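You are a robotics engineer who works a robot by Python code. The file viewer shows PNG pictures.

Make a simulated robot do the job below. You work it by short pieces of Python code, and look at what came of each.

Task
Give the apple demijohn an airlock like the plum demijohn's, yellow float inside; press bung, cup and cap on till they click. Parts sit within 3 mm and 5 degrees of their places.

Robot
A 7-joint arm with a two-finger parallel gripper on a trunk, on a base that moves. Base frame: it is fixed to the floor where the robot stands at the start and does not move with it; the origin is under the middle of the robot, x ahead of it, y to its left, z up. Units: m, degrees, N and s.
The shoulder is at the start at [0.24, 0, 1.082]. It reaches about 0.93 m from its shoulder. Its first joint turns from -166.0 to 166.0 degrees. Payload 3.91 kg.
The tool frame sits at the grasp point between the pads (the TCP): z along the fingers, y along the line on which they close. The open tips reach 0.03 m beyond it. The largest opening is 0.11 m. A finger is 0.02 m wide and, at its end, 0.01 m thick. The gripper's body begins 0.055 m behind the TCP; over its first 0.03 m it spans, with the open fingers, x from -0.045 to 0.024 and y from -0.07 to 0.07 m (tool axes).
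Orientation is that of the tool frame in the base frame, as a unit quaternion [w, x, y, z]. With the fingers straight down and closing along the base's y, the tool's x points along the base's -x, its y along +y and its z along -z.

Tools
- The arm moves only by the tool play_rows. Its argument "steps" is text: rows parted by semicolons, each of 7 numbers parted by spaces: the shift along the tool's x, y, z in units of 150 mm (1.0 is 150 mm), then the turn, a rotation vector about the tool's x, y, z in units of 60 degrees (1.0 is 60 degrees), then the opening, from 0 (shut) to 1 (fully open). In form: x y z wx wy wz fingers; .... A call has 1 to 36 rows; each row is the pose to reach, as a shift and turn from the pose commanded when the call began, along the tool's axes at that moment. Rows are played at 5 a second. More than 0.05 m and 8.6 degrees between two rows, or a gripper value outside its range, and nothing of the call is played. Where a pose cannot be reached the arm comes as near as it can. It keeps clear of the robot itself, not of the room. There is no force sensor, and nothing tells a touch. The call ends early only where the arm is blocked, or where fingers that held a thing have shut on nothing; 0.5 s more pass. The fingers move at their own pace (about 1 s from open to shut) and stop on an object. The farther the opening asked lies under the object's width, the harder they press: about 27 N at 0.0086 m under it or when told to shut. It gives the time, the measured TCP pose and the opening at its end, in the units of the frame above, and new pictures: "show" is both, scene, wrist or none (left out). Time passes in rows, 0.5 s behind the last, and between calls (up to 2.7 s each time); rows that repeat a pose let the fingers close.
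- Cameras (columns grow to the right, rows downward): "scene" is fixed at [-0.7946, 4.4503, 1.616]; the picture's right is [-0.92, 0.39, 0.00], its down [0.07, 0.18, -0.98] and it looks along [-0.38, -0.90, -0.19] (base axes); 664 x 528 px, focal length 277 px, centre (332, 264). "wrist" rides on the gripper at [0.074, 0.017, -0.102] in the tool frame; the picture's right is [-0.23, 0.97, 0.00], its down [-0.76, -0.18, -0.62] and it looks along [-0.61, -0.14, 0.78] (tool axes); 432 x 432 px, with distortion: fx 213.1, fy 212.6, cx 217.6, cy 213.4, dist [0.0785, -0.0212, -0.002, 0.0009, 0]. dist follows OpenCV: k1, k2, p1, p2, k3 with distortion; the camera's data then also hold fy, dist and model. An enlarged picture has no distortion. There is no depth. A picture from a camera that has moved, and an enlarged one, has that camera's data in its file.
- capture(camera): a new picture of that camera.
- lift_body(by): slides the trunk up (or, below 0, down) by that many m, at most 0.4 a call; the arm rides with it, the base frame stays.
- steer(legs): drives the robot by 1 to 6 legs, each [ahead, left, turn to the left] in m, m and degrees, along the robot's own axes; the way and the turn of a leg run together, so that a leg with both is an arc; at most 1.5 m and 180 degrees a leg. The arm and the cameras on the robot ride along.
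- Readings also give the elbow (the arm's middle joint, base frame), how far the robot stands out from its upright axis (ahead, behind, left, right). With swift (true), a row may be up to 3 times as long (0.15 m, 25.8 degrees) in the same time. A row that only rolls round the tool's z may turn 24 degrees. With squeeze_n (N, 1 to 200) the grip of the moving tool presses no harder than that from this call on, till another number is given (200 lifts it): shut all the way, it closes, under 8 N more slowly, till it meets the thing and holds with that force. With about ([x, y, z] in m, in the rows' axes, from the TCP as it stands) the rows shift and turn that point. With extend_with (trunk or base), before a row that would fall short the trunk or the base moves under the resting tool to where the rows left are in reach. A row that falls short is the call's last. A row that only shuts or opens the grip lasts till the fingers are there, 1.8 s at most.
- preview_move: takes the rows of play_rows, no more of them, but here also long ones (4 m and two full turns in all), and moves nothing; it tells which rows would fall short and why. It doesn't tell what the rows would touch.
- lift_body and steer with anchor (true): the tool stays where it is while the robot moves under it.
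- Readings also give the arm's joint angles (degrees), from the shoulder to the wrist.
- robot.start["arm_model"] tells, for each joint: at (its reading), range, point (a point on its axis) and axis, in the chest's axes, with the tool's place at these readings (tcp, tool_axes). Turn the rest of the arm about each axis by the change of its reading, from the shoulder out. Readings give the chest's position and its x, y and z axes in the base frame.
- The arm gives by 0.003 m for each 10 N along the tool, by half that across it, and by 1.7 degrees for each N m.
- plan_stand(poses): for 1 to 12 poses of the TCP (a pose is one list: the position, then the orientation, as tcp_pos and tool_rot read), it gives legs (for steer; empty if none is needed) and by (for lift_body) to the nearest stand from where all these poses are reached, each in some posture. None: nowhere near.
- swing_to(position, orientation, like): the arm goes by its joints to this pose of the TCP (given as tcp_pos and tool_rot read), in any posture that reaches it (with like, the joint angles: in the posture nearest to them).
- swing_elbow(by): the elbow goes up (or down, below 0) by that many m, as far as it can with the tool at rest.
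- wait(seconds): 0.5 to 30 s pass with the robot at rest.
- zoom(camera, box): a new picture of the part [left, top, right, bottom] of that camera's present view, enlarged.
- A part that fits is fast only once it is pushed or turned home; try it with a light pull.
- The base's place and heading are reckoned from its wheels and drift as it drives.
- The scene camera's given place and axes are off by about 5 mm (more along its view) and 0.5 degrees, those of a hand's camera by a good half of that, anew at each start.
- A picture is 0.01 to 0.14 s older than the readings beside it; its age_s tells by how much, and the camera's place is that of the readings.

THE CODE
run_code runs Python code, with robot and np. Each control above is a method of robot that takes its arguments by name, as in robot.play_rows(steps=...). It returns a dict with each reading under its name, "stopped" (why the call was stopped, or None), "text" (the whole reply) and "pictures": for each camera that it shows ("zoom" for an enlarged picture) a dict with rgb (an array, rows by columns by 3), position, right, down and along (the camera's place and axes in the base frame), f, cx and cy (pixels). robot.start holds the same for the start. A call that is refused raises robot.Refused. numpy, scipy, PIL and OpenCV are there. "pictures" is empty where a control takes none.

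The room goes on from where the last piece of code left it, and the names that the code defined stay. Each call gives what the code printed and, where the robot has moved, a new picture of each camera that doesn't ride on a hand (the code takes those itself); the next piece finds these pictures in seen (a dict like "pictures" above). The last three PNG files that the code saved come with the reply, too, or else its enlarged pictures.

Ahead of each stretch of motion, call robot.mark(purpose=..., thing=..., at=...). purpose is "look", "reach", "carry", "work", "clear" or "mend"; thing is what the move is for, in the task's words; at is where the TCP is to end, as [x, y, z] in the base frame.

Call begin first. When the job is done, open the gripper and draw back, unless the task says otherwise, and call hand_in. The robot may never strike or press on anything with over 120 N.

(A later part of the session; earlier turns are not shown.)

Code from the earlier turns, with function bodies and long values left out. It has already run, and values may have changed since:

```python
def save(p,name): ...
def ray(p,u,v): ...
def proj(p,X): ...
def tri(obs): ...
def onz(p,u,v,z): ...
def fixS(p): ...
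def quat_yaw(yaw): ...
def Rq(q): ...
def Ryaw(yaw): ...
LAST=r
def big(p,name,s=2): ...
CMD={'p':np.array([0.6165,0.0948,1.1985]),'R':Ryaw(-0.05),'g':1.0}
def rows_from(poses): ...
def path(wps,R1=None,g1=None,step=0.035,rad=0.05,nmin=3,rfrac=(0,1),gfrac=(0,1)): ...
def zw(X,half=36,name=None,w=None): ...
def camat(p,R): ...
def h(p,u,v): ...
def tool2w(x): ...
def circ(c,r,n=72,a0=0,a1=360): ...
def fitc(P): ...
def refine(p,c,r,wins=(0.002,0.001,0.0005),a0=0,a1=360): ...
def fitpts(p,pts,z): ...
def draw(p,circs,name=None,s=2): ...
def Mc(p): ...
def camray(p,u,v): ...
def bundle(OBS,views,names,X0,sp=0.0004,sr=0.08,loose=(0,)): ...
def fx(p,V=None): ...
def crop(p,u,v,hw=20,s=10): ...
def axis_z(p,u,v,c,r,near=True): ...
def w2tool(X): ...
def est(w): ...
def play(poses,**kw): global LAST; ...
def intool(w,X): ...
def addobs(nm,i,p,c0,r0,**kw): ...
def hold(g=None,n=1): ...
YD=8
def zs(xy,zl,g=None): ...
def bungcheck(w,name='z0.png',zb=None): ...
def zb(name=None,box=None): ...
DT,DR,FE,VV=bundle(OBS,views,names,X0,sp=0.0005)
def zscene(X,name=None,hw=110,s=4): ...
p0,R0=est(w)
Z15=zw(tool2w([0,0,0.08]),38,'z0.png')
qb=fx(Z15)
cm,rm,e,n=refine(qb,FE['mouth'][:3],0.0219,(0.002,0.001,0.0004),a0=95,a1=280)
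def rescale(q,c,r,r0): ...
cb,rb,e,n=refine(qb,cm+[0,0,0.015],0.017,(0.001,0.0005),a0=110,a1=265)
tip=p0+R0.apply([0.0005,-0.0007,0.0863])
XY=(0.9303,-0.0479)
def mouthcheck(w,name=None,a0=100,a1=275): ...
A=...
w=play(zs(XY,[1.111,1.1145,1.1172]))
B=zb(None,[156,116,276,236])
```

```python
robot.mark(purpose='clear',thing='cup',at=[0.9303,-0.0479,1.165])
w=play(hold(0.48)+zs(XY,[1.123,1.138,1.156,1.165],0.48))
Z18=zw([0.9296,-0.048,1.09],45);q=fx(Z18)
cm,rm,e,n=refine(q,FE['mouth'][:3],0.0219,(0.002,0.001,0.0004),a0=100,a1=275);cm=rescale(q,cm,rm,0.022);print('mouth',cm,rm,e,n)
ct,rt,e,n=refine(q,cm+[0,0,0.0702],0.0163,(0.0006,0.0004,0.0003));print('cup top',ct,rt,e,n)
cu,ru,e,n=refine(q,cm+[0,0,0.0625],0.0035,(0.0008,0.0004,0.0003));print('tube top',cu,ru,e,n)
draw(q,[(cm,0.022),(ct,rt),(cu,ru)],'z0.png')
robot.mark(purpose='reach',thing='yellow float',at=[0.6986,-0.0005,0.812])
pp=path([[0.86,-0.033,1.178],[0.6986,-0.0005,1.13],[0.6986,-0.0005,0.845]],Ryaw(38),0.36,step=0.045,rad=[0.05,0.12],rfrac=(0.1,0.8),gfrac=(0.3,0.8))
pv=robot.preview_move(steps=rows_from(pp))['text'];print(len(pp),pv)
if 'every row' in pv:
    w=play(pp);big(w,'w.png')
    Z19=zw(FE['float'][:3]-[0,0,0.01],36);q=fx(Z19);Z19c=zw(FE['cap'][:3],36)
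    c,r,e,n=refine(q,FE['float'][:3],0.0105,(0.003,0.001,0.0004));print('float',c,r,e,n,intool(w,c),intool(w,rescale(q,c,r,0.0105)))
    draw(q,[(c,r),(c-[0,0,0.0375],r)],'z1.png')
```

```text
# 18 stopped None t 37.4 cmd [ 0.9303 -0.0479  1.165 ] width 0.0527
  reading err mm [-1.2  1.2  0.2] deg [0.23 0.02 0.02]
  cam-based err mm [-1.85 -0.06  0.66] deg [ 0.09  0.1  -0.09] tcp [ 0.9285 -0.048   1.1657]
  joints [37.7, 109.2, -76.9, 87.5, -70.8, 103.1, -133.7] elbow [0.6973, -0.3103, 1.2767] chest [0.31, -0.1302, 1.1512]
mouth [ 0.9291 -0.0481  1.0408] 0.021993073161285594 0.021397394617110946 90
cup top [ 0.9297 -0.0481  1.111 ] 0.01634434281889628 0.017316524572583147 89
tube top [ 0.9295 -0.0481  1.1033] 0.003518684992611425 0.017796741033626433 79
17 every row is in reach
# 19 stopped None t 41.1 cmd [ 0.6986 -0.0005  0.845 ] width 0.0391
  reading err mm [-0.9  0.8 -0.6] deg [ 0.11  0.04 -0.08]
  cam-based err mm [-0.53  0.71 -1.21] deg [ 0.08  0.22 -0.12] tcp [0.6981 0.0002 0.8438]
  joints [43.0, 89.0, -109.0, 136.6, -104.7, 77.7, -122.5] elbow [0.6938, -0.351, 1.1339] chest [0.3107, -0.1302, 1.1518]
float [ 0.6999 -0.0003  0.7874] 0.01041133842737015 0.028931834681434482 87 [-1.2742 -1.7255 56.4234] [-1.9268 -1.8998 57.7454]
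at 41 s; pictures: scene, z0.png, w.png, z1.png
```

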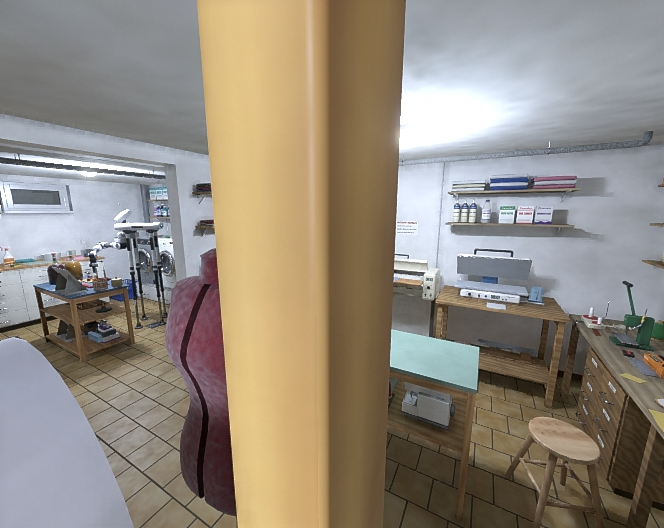

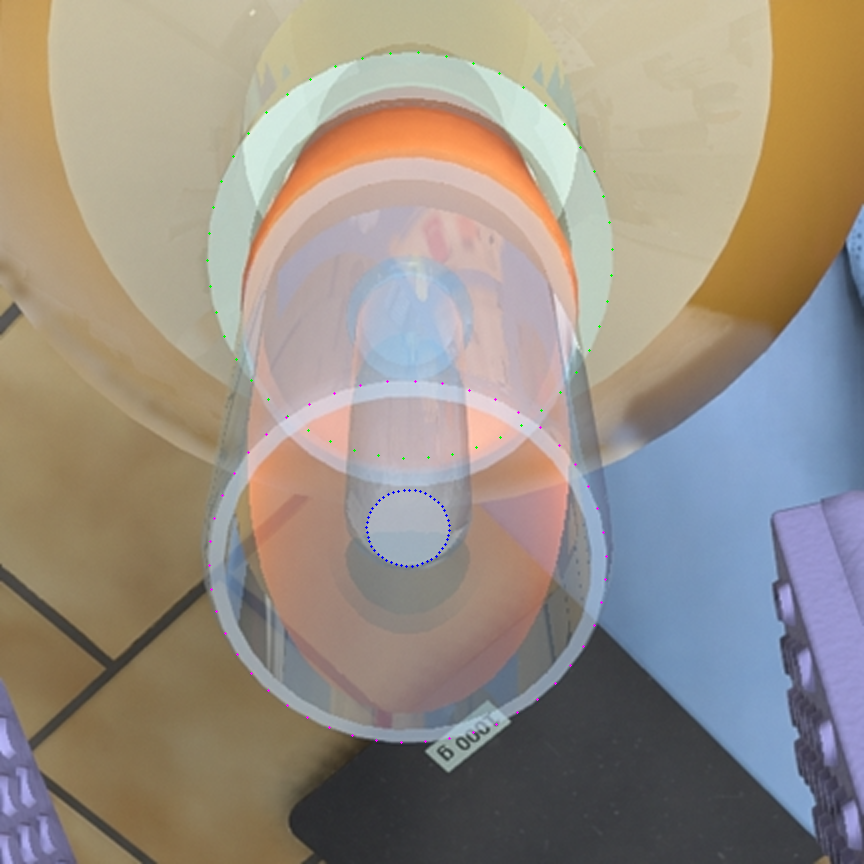

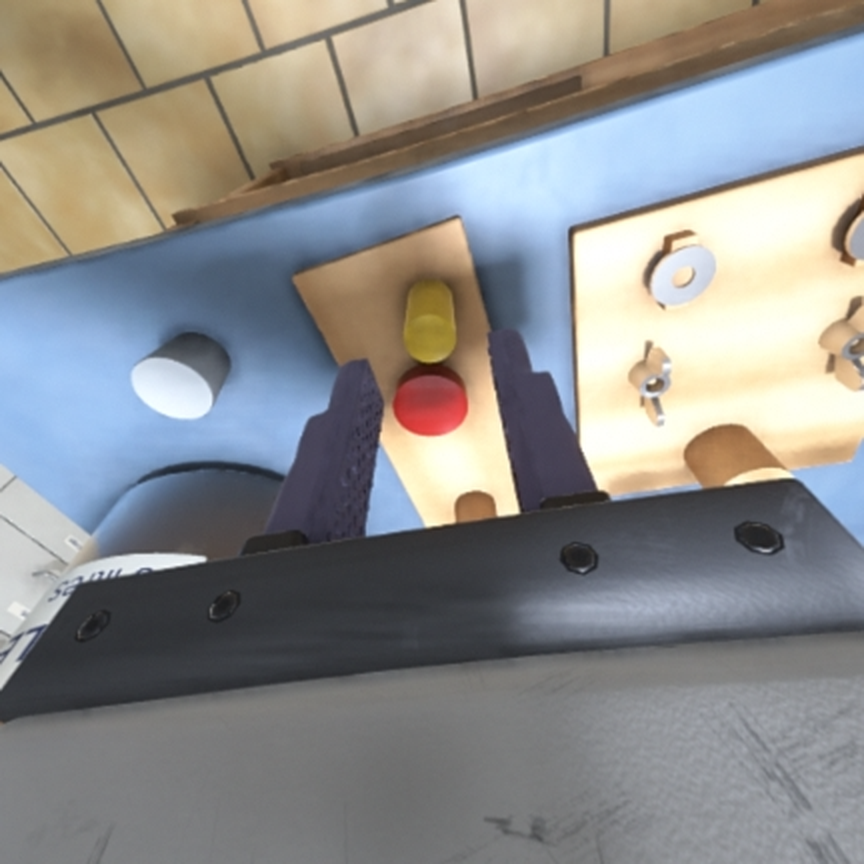

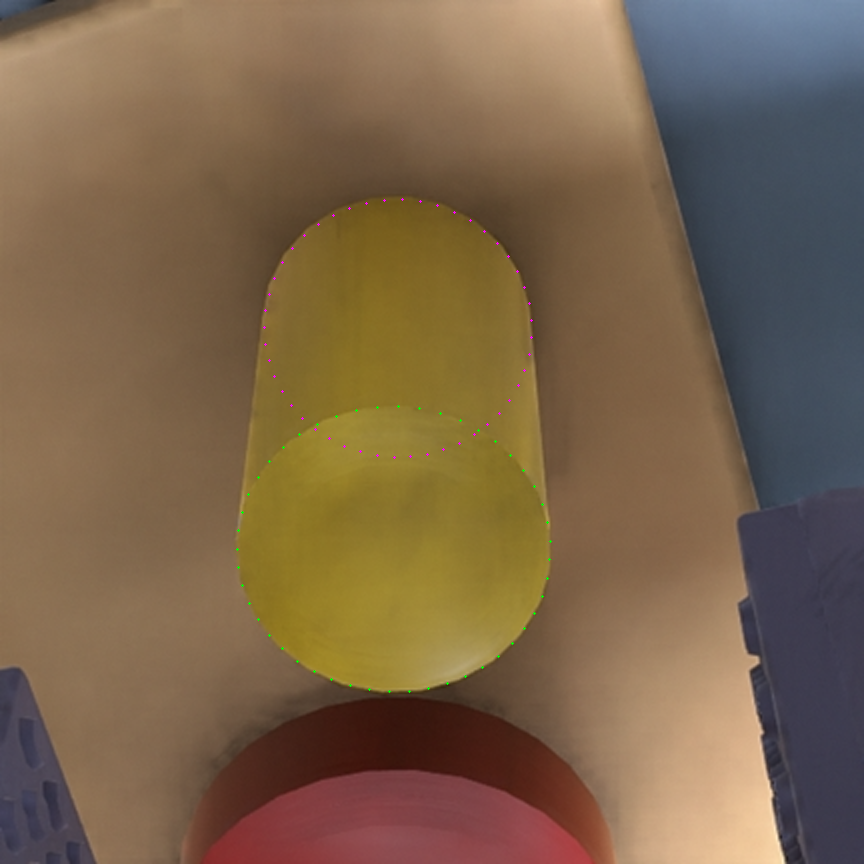

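```python
w=play(path([[0.7008,-0.0008,0.8117]],None,0.30,step=0.02))
Z20=zw(FE['float'][:3]-[0,0,0.01],40);q=fx(Z20)
c,r,e,n=refine(q,[0.7002,-0.0003,0.787],0.0105,(0.002,0.001,0.0004));print('float',c,r,e,n,intool(w,c),intool(w,rescale(q,c,r,0.0105)))
draw(q,[(c,r),(c-[0,0,0.038],r)],'z0.png')
S20=zscene([0.70,0,0.79],'z1.png',110,4)
```

```text
# 20 stopped None t 42.3 cmd [ 0.7008 -0.0008  0.8117] width 0.0329
  reading err mm [-0.4 -0.2  0. ] deg [ 0.18  0.18 -0.08]
  cam-based err mm [-1.19  0.33  0.69] deg [ 0.19  0.19 -0.09] tcp [ 0.6996 -0.0005  0.8124]
  joints [42.3, 86.9, -113.7, 134.2, -109.2, 75.3, -122.9] elbow [0.6958, -0.3504, 1.1182] chest [0.3107, -0.1301, 1.1518]
float [0.6995 0.0005 0.787 ] 0.010525802599843913 0.021683039897980524 90 [-0.4716  0.7196 25.391 ] [-0.2857  0.7638 25.0866]
at 42 s; pictures: scene, z0.png, z1.png
```

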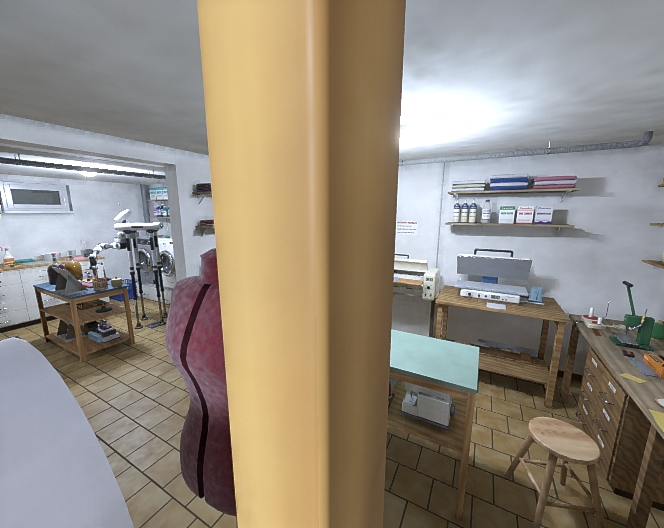

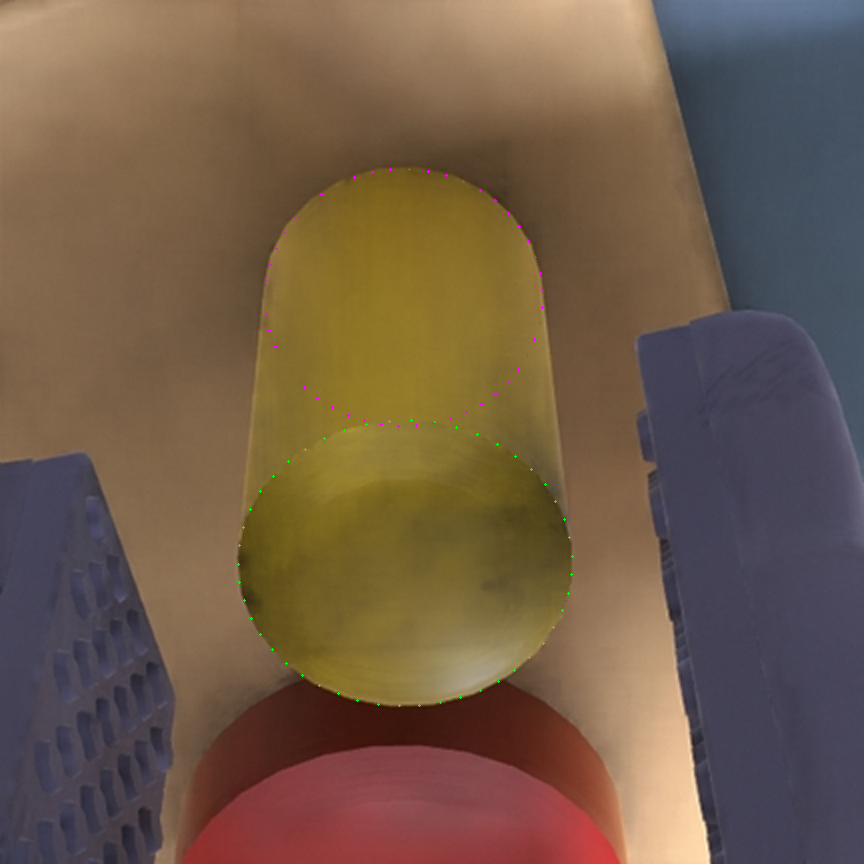

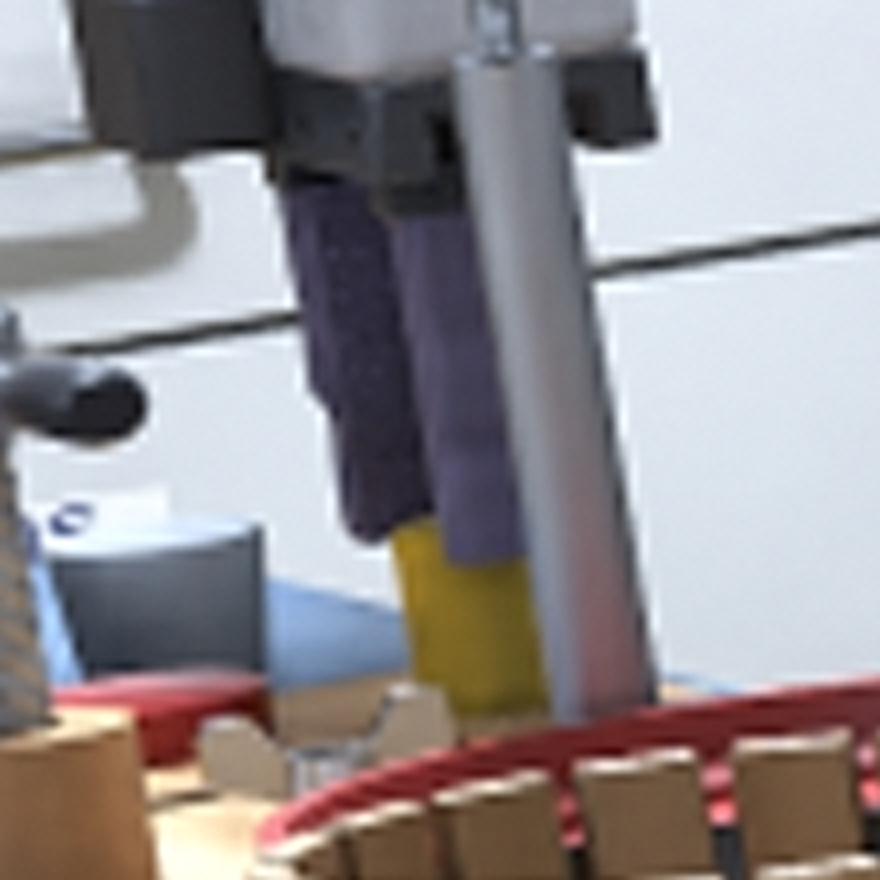

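```python
XYf=(0.7005,-0.0004)
w=play(zs(XYf,[0.8107],0.26)+zs(XYf,[0.8107],0.0),squeeze_n=12)
def floatcheck(w,name='z0.png'):
    p0,R0=est(w);Z=zw(p0+R0.apply([0,0,0.04]),45,None,w);q=fx(Z)
    c,r,e,n=refine(q,p0+R0.apply([0,0,0.024]),0.0105,(0.0015,0.001,0.0004));c=rescale(q,c,r,0.0105);print('float top',r,e,n,intool(w,c))
    c2,r2,e,n=refine(q,c-[0,0,0.038],0.0105,(0.0015,0.001,0.0004),a0=CMD['R'].as_euler('zyx',degrees=True)[0]*0+YAW+110,a1=YAW+250);print('float bottom',r2,e,n,intool(w,c2))
    draw(q,[(c,0.0105),(c2,r2)],name);return Z
YAW=38;floatcheck(w);
```

```text
# 21 stopped None t 43.6 cmd [ 0.7005 -0.0004  0.8107] width 0.0203
  reading err mm [-0.6  0.5  0.8] deg [ 0.32  0.11 -0.08]
  cam-based err mm [-1.21 -1.91 -0.24] deg [ 0.23  0.14 -0.1 ] tcp [ 0.6993 -0.0023  0.8105]
  joints [42.3, 86.8, -113.9, 134.3, -109.4, 75.3, -122.8] elbow [0.6981, -0.3467, 1.1178] chest [0.3107, -0.1301, 1.1518]
float top 0.01050436569918197 0.0453800304875511 77 [-0.4255  0.165  23.9499]
float bottom 0.0105370206529902 0.018059862746032558 90 [-0.3962  0.1007 61.95  ]
at 44 s; pictures: scene, z0.png
```

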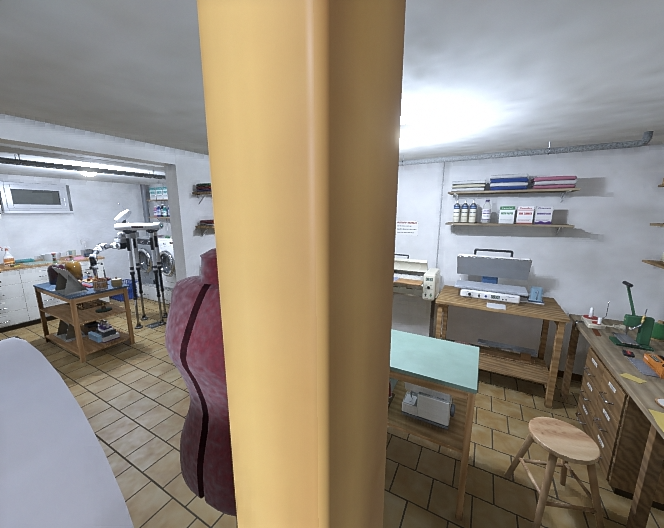

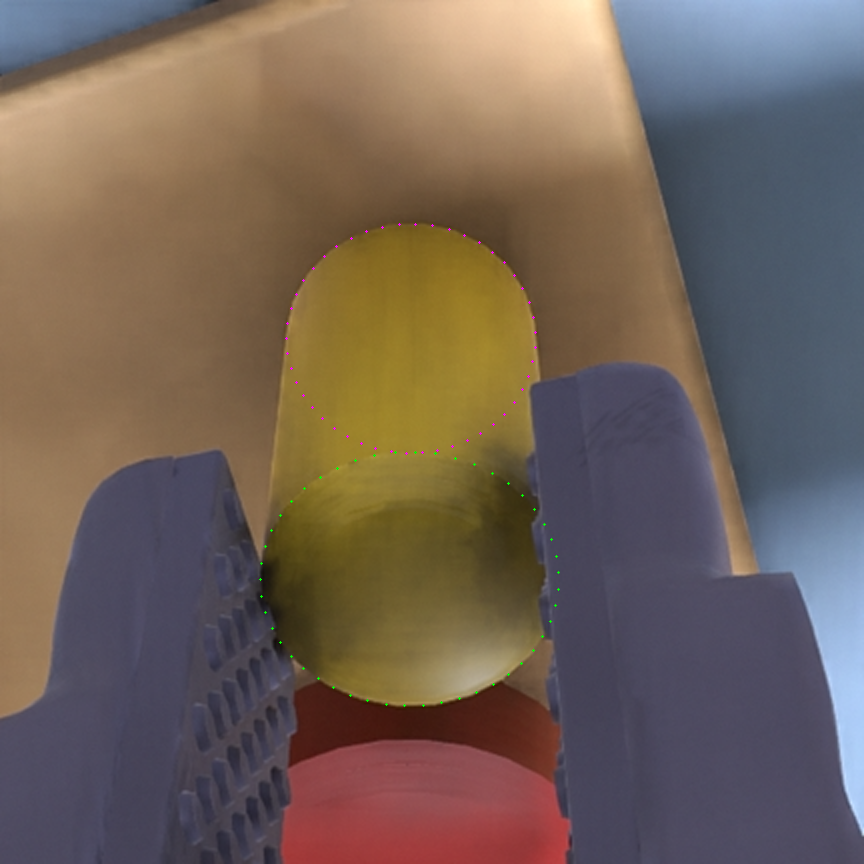

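```python
robot.mark(purpose='carry',thing='yellow float',at=[0.9295,-0.048,1.143])
pp=path([[XYf[0],XYf[1],1.195],[0.9295,-0.048,1.195]],Ryaw(YD),None,step=0.045,rad=0.16,rfrac=(0.25,1))
pv=robot.preview_move(steps=rows_from(pp))['text'];print(len(pp),pv)
def cupcheck(w,name='z1.png',a0=100,a1=275):
    Z=zw([0.9296,-0.048,1.09],45,None,w);q=fx(Z)
    cm,rm,e,n=refine(q,FE['mouth'][:3],0.0219,(0.002,0.001,0.0004),a0=110,a1=265);cm=rescale(q,cm,rm,0.022);print('mouth',cm,rm,e,n,intool(w,cm))
    ct,rt,e,n=refine(q,cm+[0.0005,0,0.0702],0.01634,(0.0005,0.0004,0.0003),a0=a0,a1=a1);print('cup top',ct,rt,e,n,intool(w,ct))
    draw(q,[(cm,0.022),(ct,rt)],name);return Z
if 'every row' in pv:
    w=play(pp);YAW=YD;floatcheck(w);cupcheck(w)
```

```text
19 every row is in reach
# 22 stopped None t 47.8 cmd [ 0.9295 -0.048   1.195 ] width 0.0203
  reading err mm [-1.3  1.  -0.5] deg [-0.24  0.1   0.15]
  cam-based err mm [-0.77 -0.93 -0.75] deg [-0.21  0.13  0.1 ] tcp [ 0.9287 -0.0489  1.1943]
  joints [36.7, 111.1, -75.3, 84.5, -69.7, 106.0, -134.8] elbow [0.695, -0.2996, 1.2892] chest [0.3108, -0.1303, 1.1523]
float top 0.010508067792677567 0.02245926675698874 81 [-0.4277  0.2123 23.9038]
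float bottom 0.010504752230943918 0.022820239769858267 89 [-0.3934  0.1571 61.9044]
mouth [ 0.9297 -0.0484  1.0396] 0.021888212773584898 0.03965431842960741 90 [ -1.4283   0.9297 154.6938]
cup top [ 0.9302 -0.0484  1.1098] 0.01637218279821039 0.022617739312225105 90 [-1.7785  0.6058 84.4933]
at 48 s; pictures: scene, z0.png, z1.png
```

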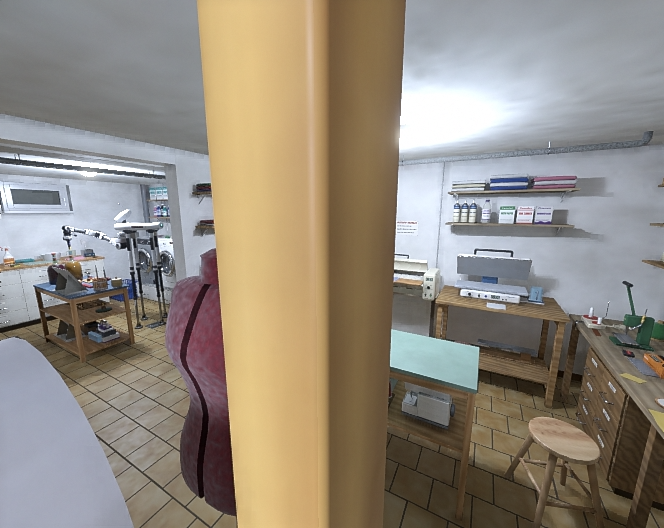

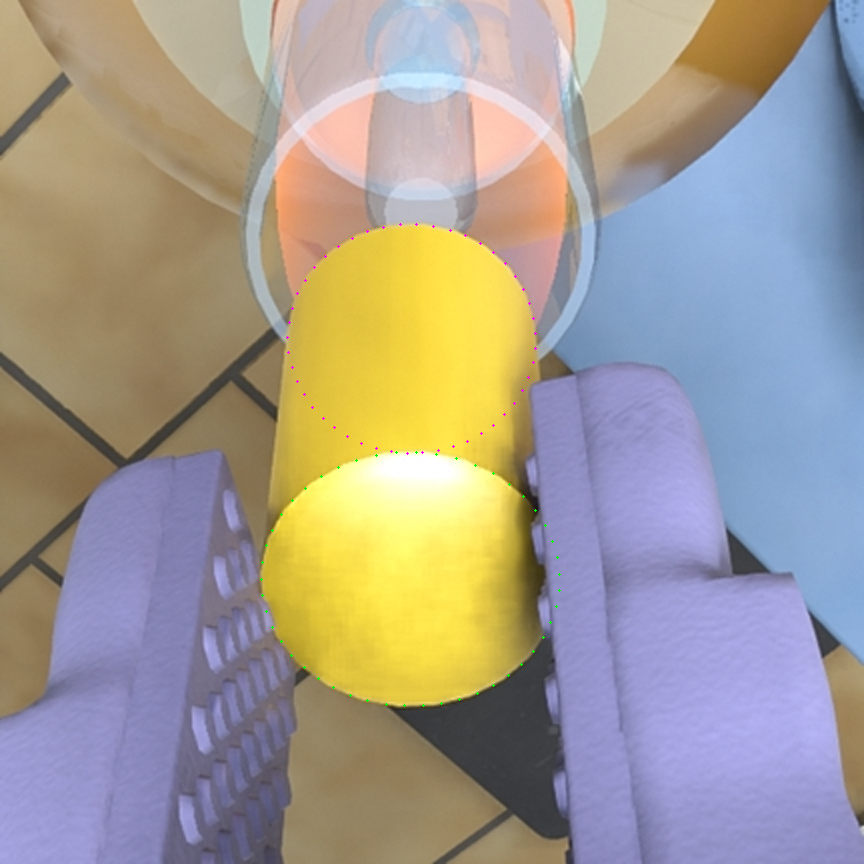

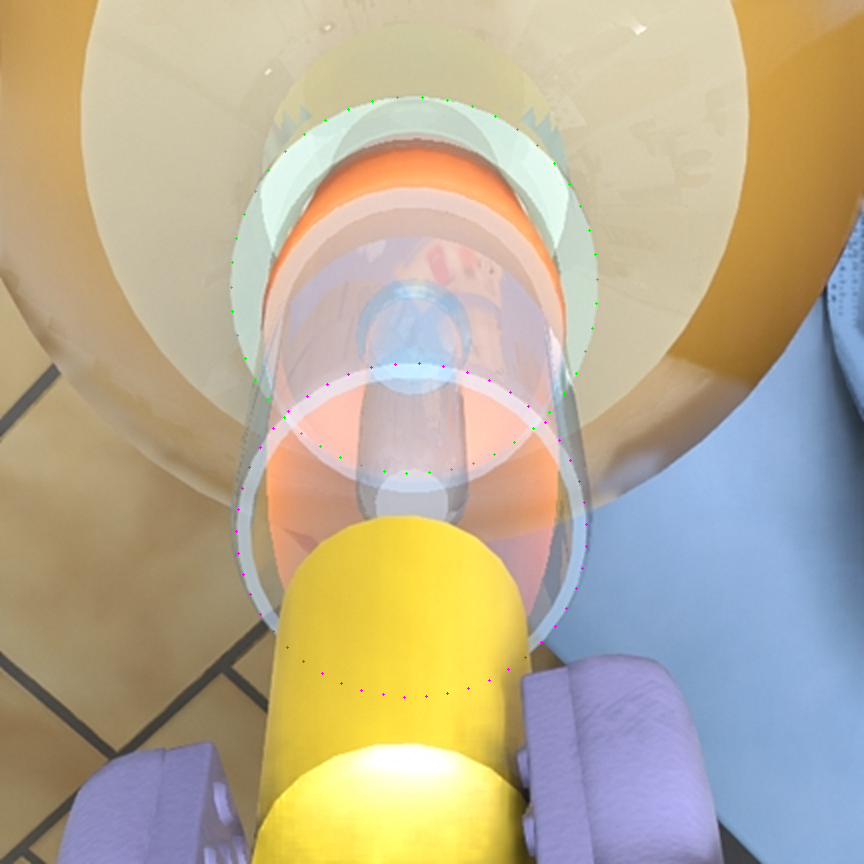

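```python
XY=(0.9303,-0.0476)
w=play(zs(XY,[1.191,1.183,1.175,1.168,1.162,1.155,1.149,1.1445,1.142]))
floatcheck(w);cupcheck(w,a0=135,a1=240)
S23=zscene([0.9293,-0.0477,1.09],'z2.png',110,4)
```

```text
# 23 stopped None t 50.0 cmd [ 0.9303 -0.0476  1.142 ] width 0.0203
  reading err mm [-1.3  1.2  0.5] deg [-0.24  0.1   0.15]
  cam-based err mm [-0.09  0.35 -1.29] deg [-0.17  0.08  0.19] tcp [ 0.9302 -0.0472  1.1407]
  joints [37.9, 107.1, -78.1, 89.4, -72.8, 101.8, -133.1] elbow [0.7001, -0.314, 1.2637] chest [0.3107, -0.1302, 1.1523]
float top 0.01078897803899101 0.07717392616291963 72 [ 1.2286  0.8029 20.7082]
float bottom 0.01025957763787061 0.019870610961067285 90 [ 1.1493  0.5065 58.709 ]
mouth [ 0.9301 -0.0477  1.0391] 0.021809570613359724 0.025304668290579424 71 [ -0.0365  -0.1236 101.5985]
cup top [ 0.9307 -0.0478  1.1093] 0.016330287176706374 0.015466494249161133 89 [-0.42   -0.4778 31.3984]
at 50 s; pictures: scene, z0.png, z1.png, z2.png
```

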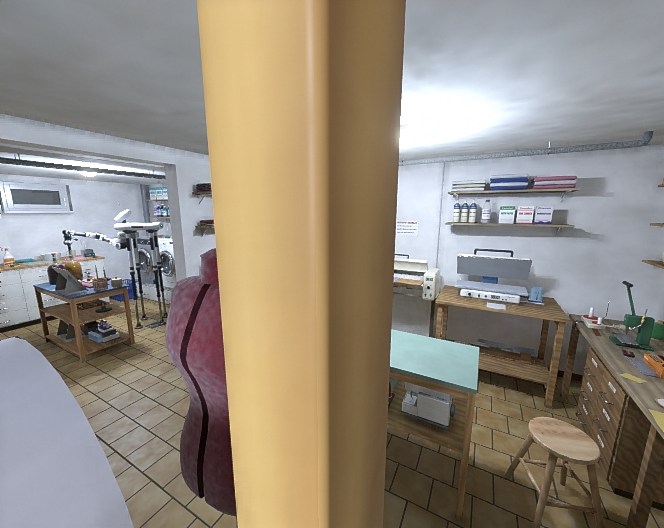

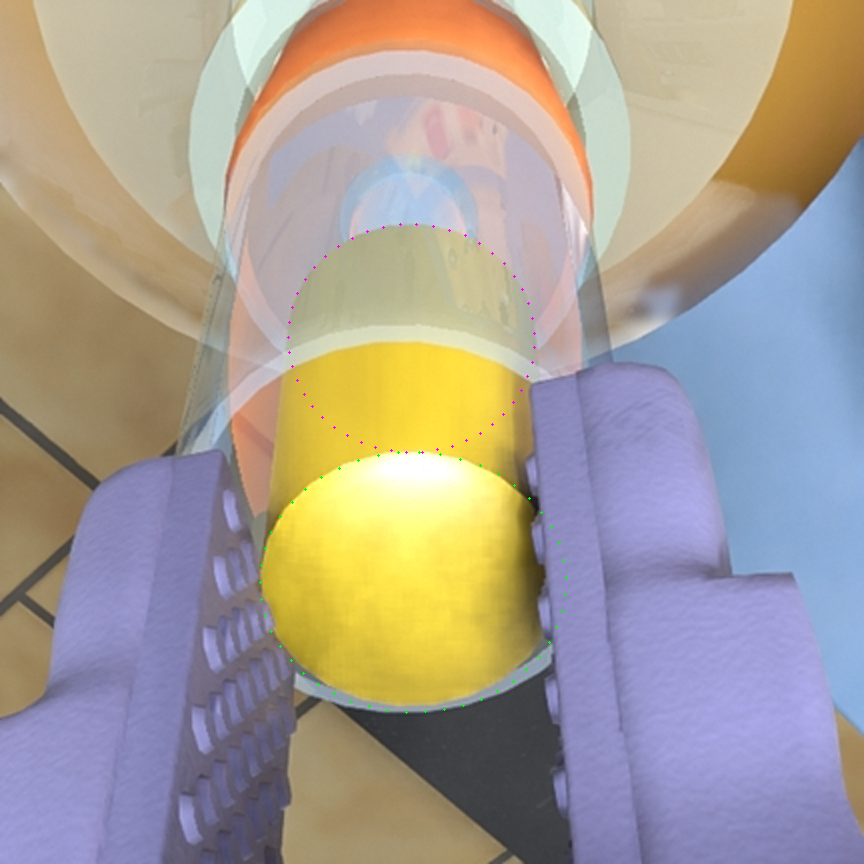

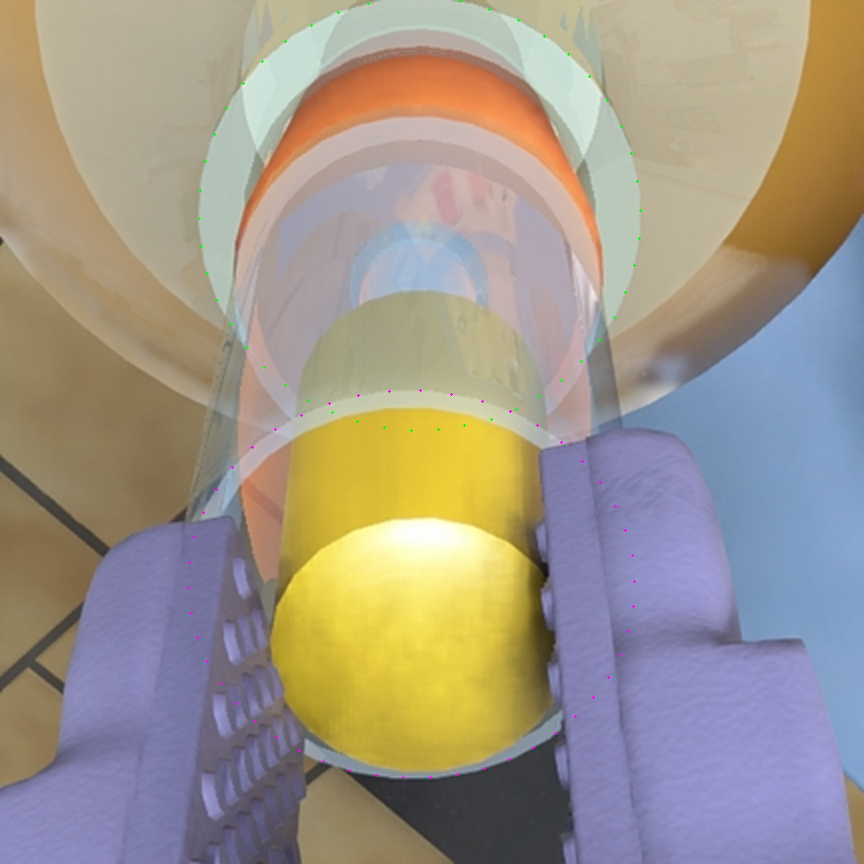

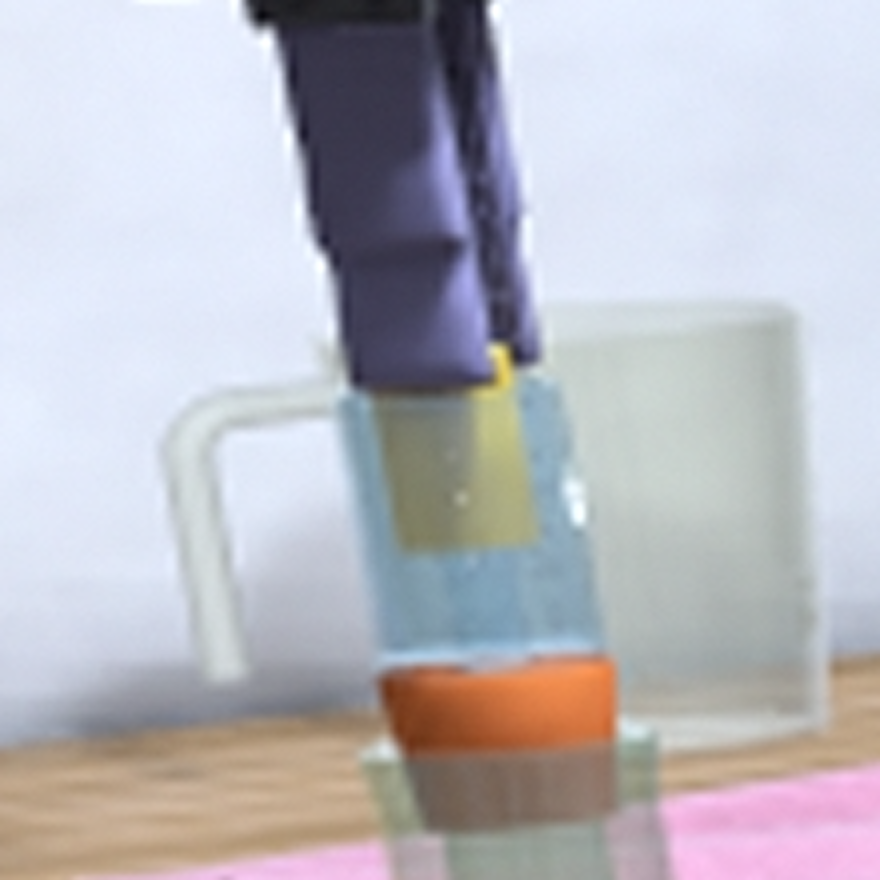

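```python
robot.mark(purpose='clear',thing='yellow float',at=[XY[0],XY[1],1.168])
w=play(hold(0.28)+zs(XY,[1.148],0.32)+zs(XY,[1.16],0.42)+zs(XY,[1.168],0.52))
Z24=zw([0.9296,-0.048,1.09],45);q=fx(Z24)
cm,rm,e,n=refine(q,FE['mouth'][:3],0.0219,(0.002,0.001,0.0004),a0=100,a1=275);cm=rescale(q,cm,rm,0.022);print('mouth',cm,rm,e,n)
ct,rt,e,n=refine(q,cm+[0.0005,0,0.0702],0.0163,(0.0006,0.0004,0.0003));print('cup top',ct,rt,e,n)
cf,rf,e,n=refine(q,cm+[0.0005,0,0.0645],0.0105,(0.002,0.0008,0.0003));print('float top',cf,rf,e,n,(rescale(q,cf,rf,0.0105)-rescale(q,ct,rt,0.01634))*1000)
cf=rescale(q,cf,rf,0.0105)
c2,r2,e,n=refine(q,cf-[0,0,0.038],0.0105,(0.002,0.0008,0.0003),a0=125,a1=250);print('float bottom',c2,r2,e,n,(c2-cm)*1000)
draw(q,[(cm,0.022),(ct,rt),(cf,0.0105),(c2,r2)],'z0.png')
S24=zscene([0.97,0.04,1.08],'z1.png',200,2)
```

```text
# 24 stopped None t 51.8 cmd [ 0.9303 -0.0476  1.168 ] width 0.0574
  reading err mm [-1.5  1.3 -0.5] deg [0.   0.   0.15]
  cam-based err mm [-0.54  0.36 -1.48] deg [0.07 0.05 0.1 ] tcp [ 0.9298 -0.0472  1.1665]
  joints [37.4, 108.9, -76.5, 87.2, -71.3, 103.7, -133.8] elbow [0.6988, -0.3094, 1.2747] chest [0.3108, -0.1302, 1.1523]
mouth [ 0.9298 -0.0479  1.0393] 0.0218463256381788 0.024759231244902632 90
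cup top [ 0.9303 -0.048   1.1095] 0.016343974865532053 0.029631972973981346 89
float top [ 0.9307 -0.0478  1.1038] 0.01057091738504555 0.022466321016127375 90 [-0.0896  0.2979 -4.6534]
float bottom [ 0.9302 -0.0477  1.0668] 0.010527701424689057 0.017977080917456513 90 [ 0.4874  0.1865 27.5845]
at 52 s; pictures: scene, z0.png, z1.png
```

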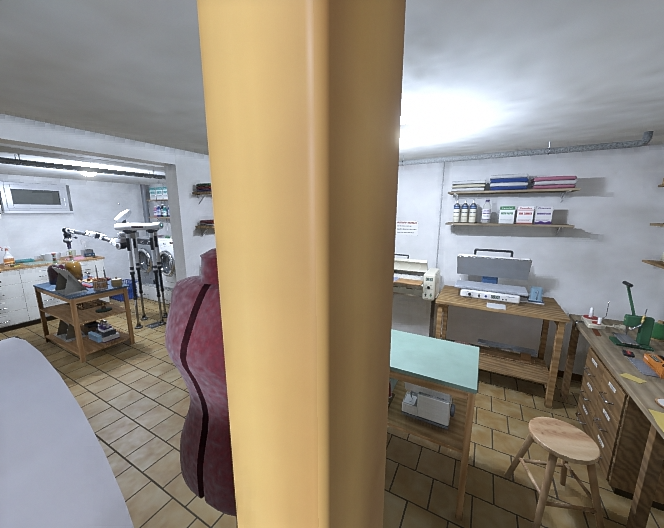

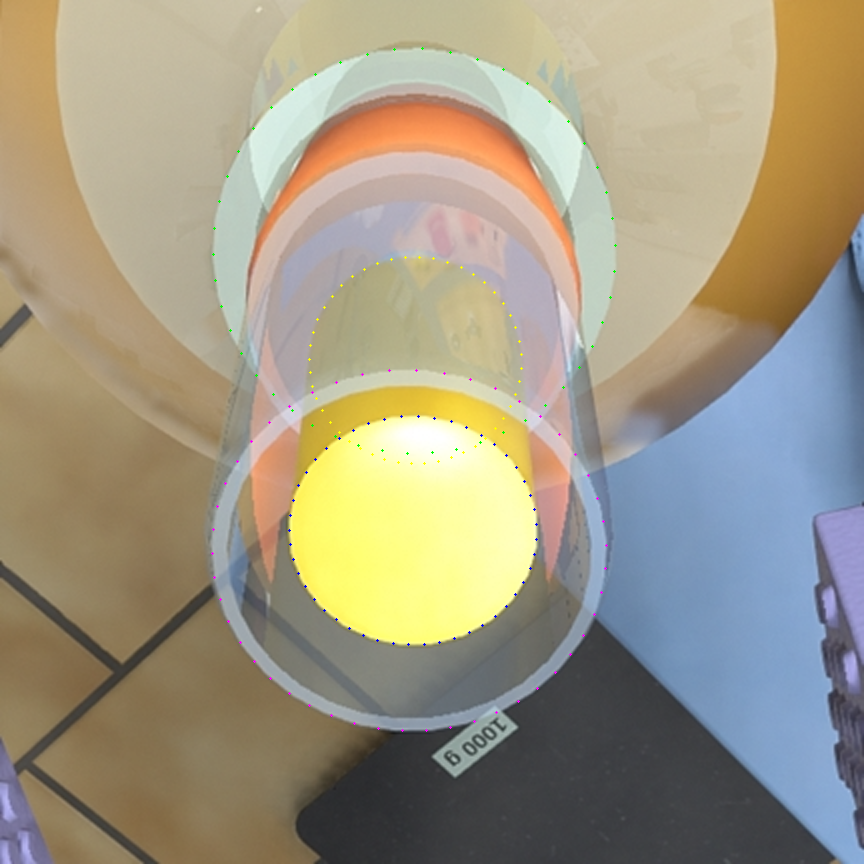

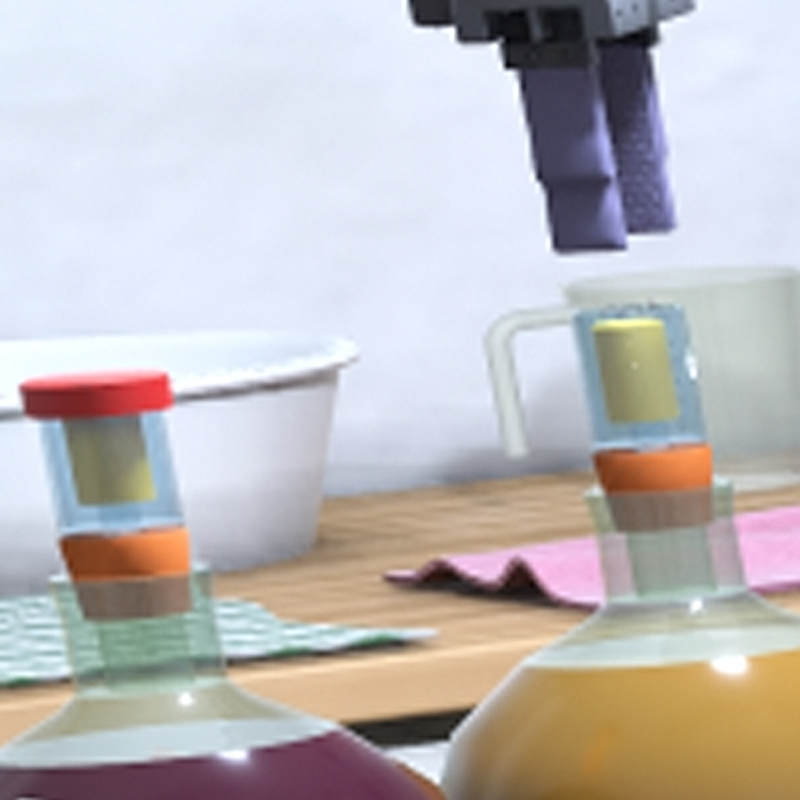

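```python
robot.mark(purpose='reach',thing='cap',at=[0.7475,0.0213,0.781])
pp=path([[0.87,-0.025,1.178],[0.7475,0.0213,1.13],[0.7475,0.0213,0.815]],Ryaw(38),0.52,step=0.045,rad=[0.05,0.12],rfrac=(0.1,0.8))
pv=robot.preview_move(steps=rows_from(pp))['text'];print(len(pp),pv)
if 'every row' in pv:
    w=play(pp,squeeze_n=200);big(w,'w.png')
    Z25=zw(FE['cap'][:3],40);q=fx(Z25)
    c,r,e,n=refine(q,FE['cap'][:3],0.02,(0.003,0.001,0.0004));print('cap',c,r,e,n,intool(w,c),intool(w,rescale(q,c,r,0.02)))
    c=rescale(q,c,r,0.02)
    draw(q,[(c,0.02),(c-[0,0,0.012],0.02)],'z1.png')
```

```text
17 every row is in reach
# 25 stopped None t 55.5 cmd [0.7475 0.0213 0.815 ] width 0.0574
  reading err mm [-0.7  0.6  1.2] deg [0.11 0.04 0.17]
  cam-based err mm [-1.06  0.73  0.17] deg [0.26 0.15 0.13] tcp [0.7464 0.022  0.8152]
  joints [38.0, 86.6, -110.2, 125.6, -104.9, 75.6, -128.1] elbow [0.7116, -0.3265, 1.1158] chest [0.3108, -0.1307, 1.1511]
cap [0.7476 0.0226 0.7606] 0.020003632944958792 0.022280110190266156 90 [-1.1928 -0.5216 54.5579] [-1.1789 -0.5181 54.5301]
at 55 s; pictures: scene, w.png, z1.png
```

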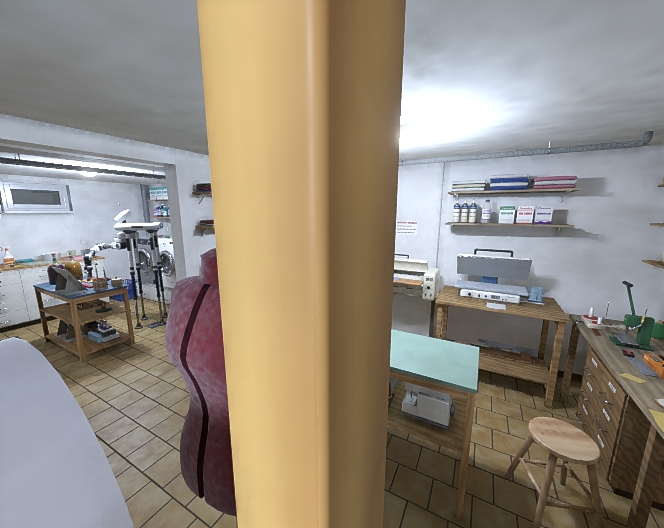

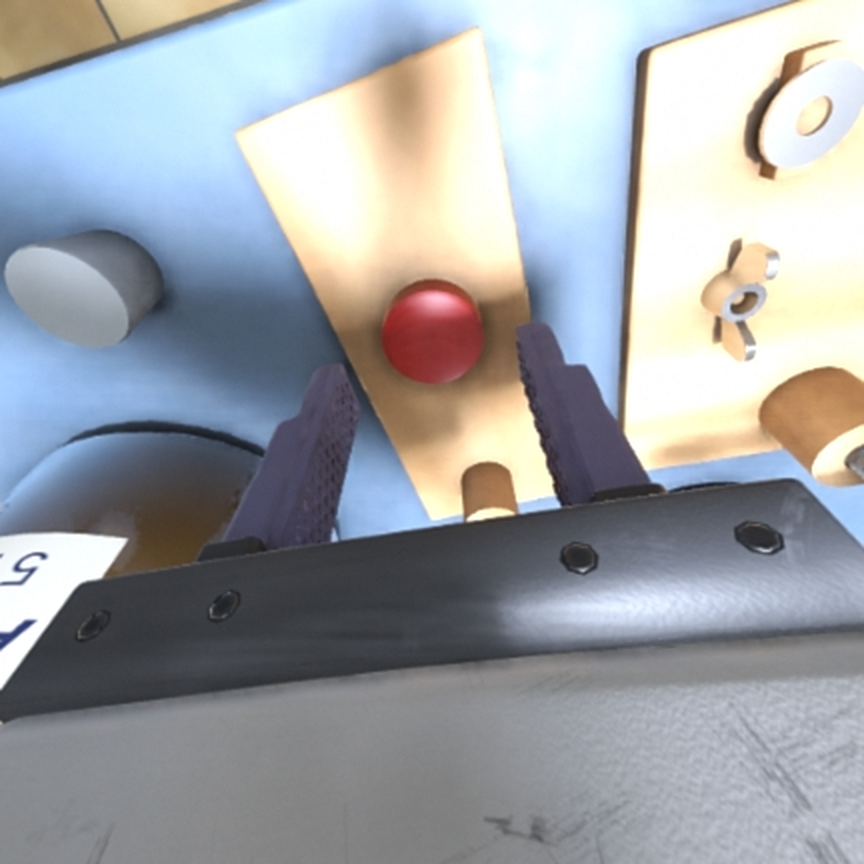

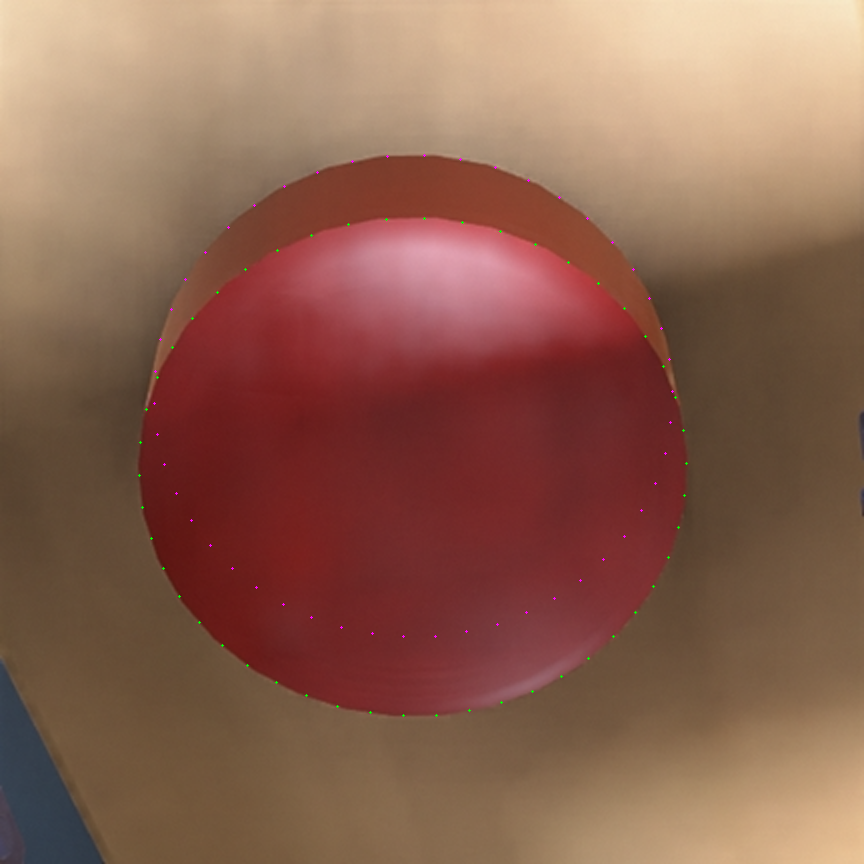

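```python
XYc=(0.7484,0.0216)
w=play(path([[XYc[0],XYc[1],0.7805]],None,0.48,step=0.02))
def capcheck(w,name='z0.png',zt=0.02):
    p0,R0=est(w);Z=zw(p0+R0.apply([0,0,0.03]),50,None,w);q=fx(Z)
    c,r,e,n=refine(q,p0+R0.apply([0,0,zt]),0.02,(0.002,0.001,0.0004));c=rescale(q,c,r,0.02);print('cap top',r,e,n,intool(w,c))
    c2,r2,e,n=refine(q,c-[0,0,0.012],0.02,(0.001,0.0004),a0=YAW+130,a1=YAW+230);print('cap bottom',r2,e,n,intool(w,c2))
    draw(q,[(c,0.02),(c2,r2)],name);return intool(w,c)
YAW=38;t=capcheck(w)
if np.abs(t[:2]).max()<1.5 and t[2]<22:
    w=play(hold(0.0));capcheck(w,'z1.png')
```

```text
# 26 stopped None t 56.6 cmd [0.7484 0.0216 0.7805] width 0.0545
  reading err mm [-1.5 -0.4  1.8] deg [0.11 0.04 0.17]
  cam-based err mm [-1.88 -0.59 -0.11] deg [0.3  0.15 0.15] tcp [0.7465 0.021  0.7804]
  joints [37.1, 84.2, -114.3, 123.2, -108.7, 73.2, -128.1] elbow [0.715, -0.3207, 1.0991] chest [0.3107, -0.1307, 1.1511]
cap top 0.019919652196263845 0.0257376588045366 89 [-1.0778 -0.7444 20.4763]
cap bottom 0.02002767675578726 0.020378257885573722 90 [-1.0869 -0.8305 32.476 ]
# 27 stopped None t 57.9 cmd [0.7484 0.0216 0.7805] width 0.0388
  reading err mm [-1.1 -0.5  1.7] deg [0.11 0.04 0.17]
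  cam-based err mm [-1.46 -0.66 -0.19] deg [0.31 0.14 0.16] tcp [0.7469 0.0209 0.7803]
  joints [37.1, 84.3, -114.3, 123.2, -108.7, 73.1, -128.1] elbow [0.7164, -0.3203, 1.0991] chest [0.3107, -0.1306, 1.1511]
cap top 0.020087750832328638 0.03867191115549187 80 [-1.0398  0.1836 19.4834]
cap bottom 0.01999373988620111 0.020003286379303292 90 [-0.9836  0.1335 31.4833]
at 58 s; pictures: scene, z0.png, z1.png
```

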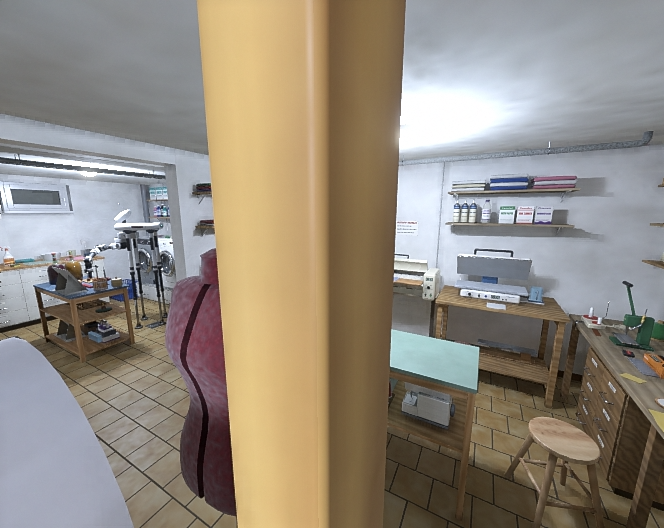

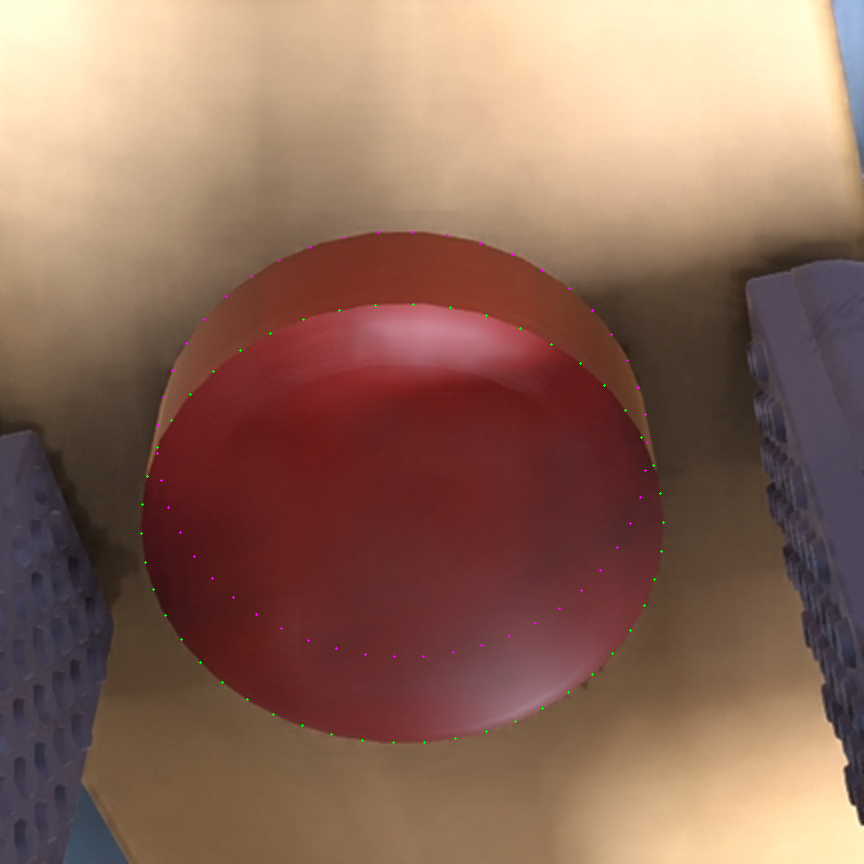

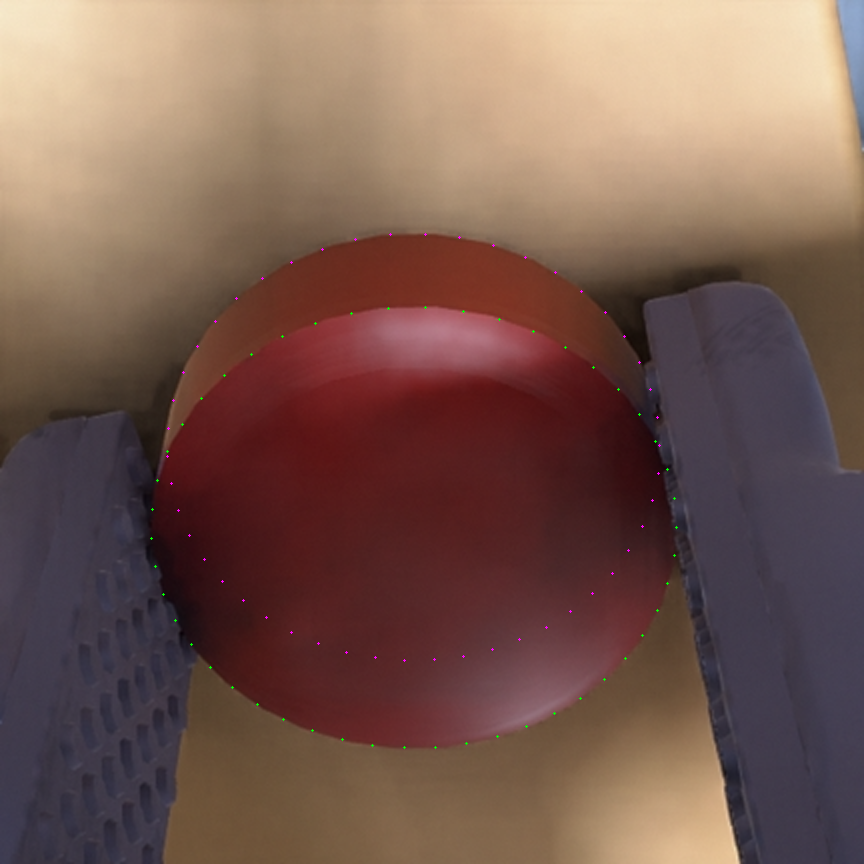

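```python
robot.mark(purpose='carry',thing='cap',at=[0.9296,-0.048,1.142])
pp=path([[XYc[0],XYc[1],1.178],[0.9296,-0.048,1.172]],Ryaw(YD),None,step=0.045,rad=0.13,rfrac=(0.25,1))
pv=robot.preview_move(steps=rows_from(pp))['text'];print(len(pp),pv)
if 'every row' in pv:
    w=play(pp);YAW=YD;capcheck(w);cupcheck(w,a0=115,a1=262)
```

```text
19 every row is in reach
# 28 stopped None t 62.1 cmd [ 0.9296 -0.048   1.172 ] width 0.0388
  reading err mm [-1.2  1.5 -0.1] deg [-0.01  0.11  0.02]
  cam-based err mm [-0.47 -0.57 -1.19] deg [ 0.14  0.29 -0.02] tcp [ 0.9291 -0.0486  1.1708]
  joints [37.5, 109.7, -76.7, 86.7, -70.4, 103.7, -134.1] elbow [0.6999, -0.3078, 1.2813] chest [0.3109, -0.1311, 1.1498]
cap top 0.02007332020062856 0.03730353512153804 88 [-1.1144  0.1964 19.56  ]
cap bottom 0.020081813706647973 0.02088766445791472 90 [-1.219   0.1314 31.5595]
mouth [ 0.9295 -0.0483  1.0391] 0.021834791977640947 0.025283582570935145 90 [ -1.0201  -0.1566 131.6938]
cup top [ 0.9302 -0.0483  1.1093] 0.016389454007020656 0.022532685444543593 90 [-1.3288 -0.109  61.4915]
at 62 s; pictures: scene, z0.png, z1.png
```

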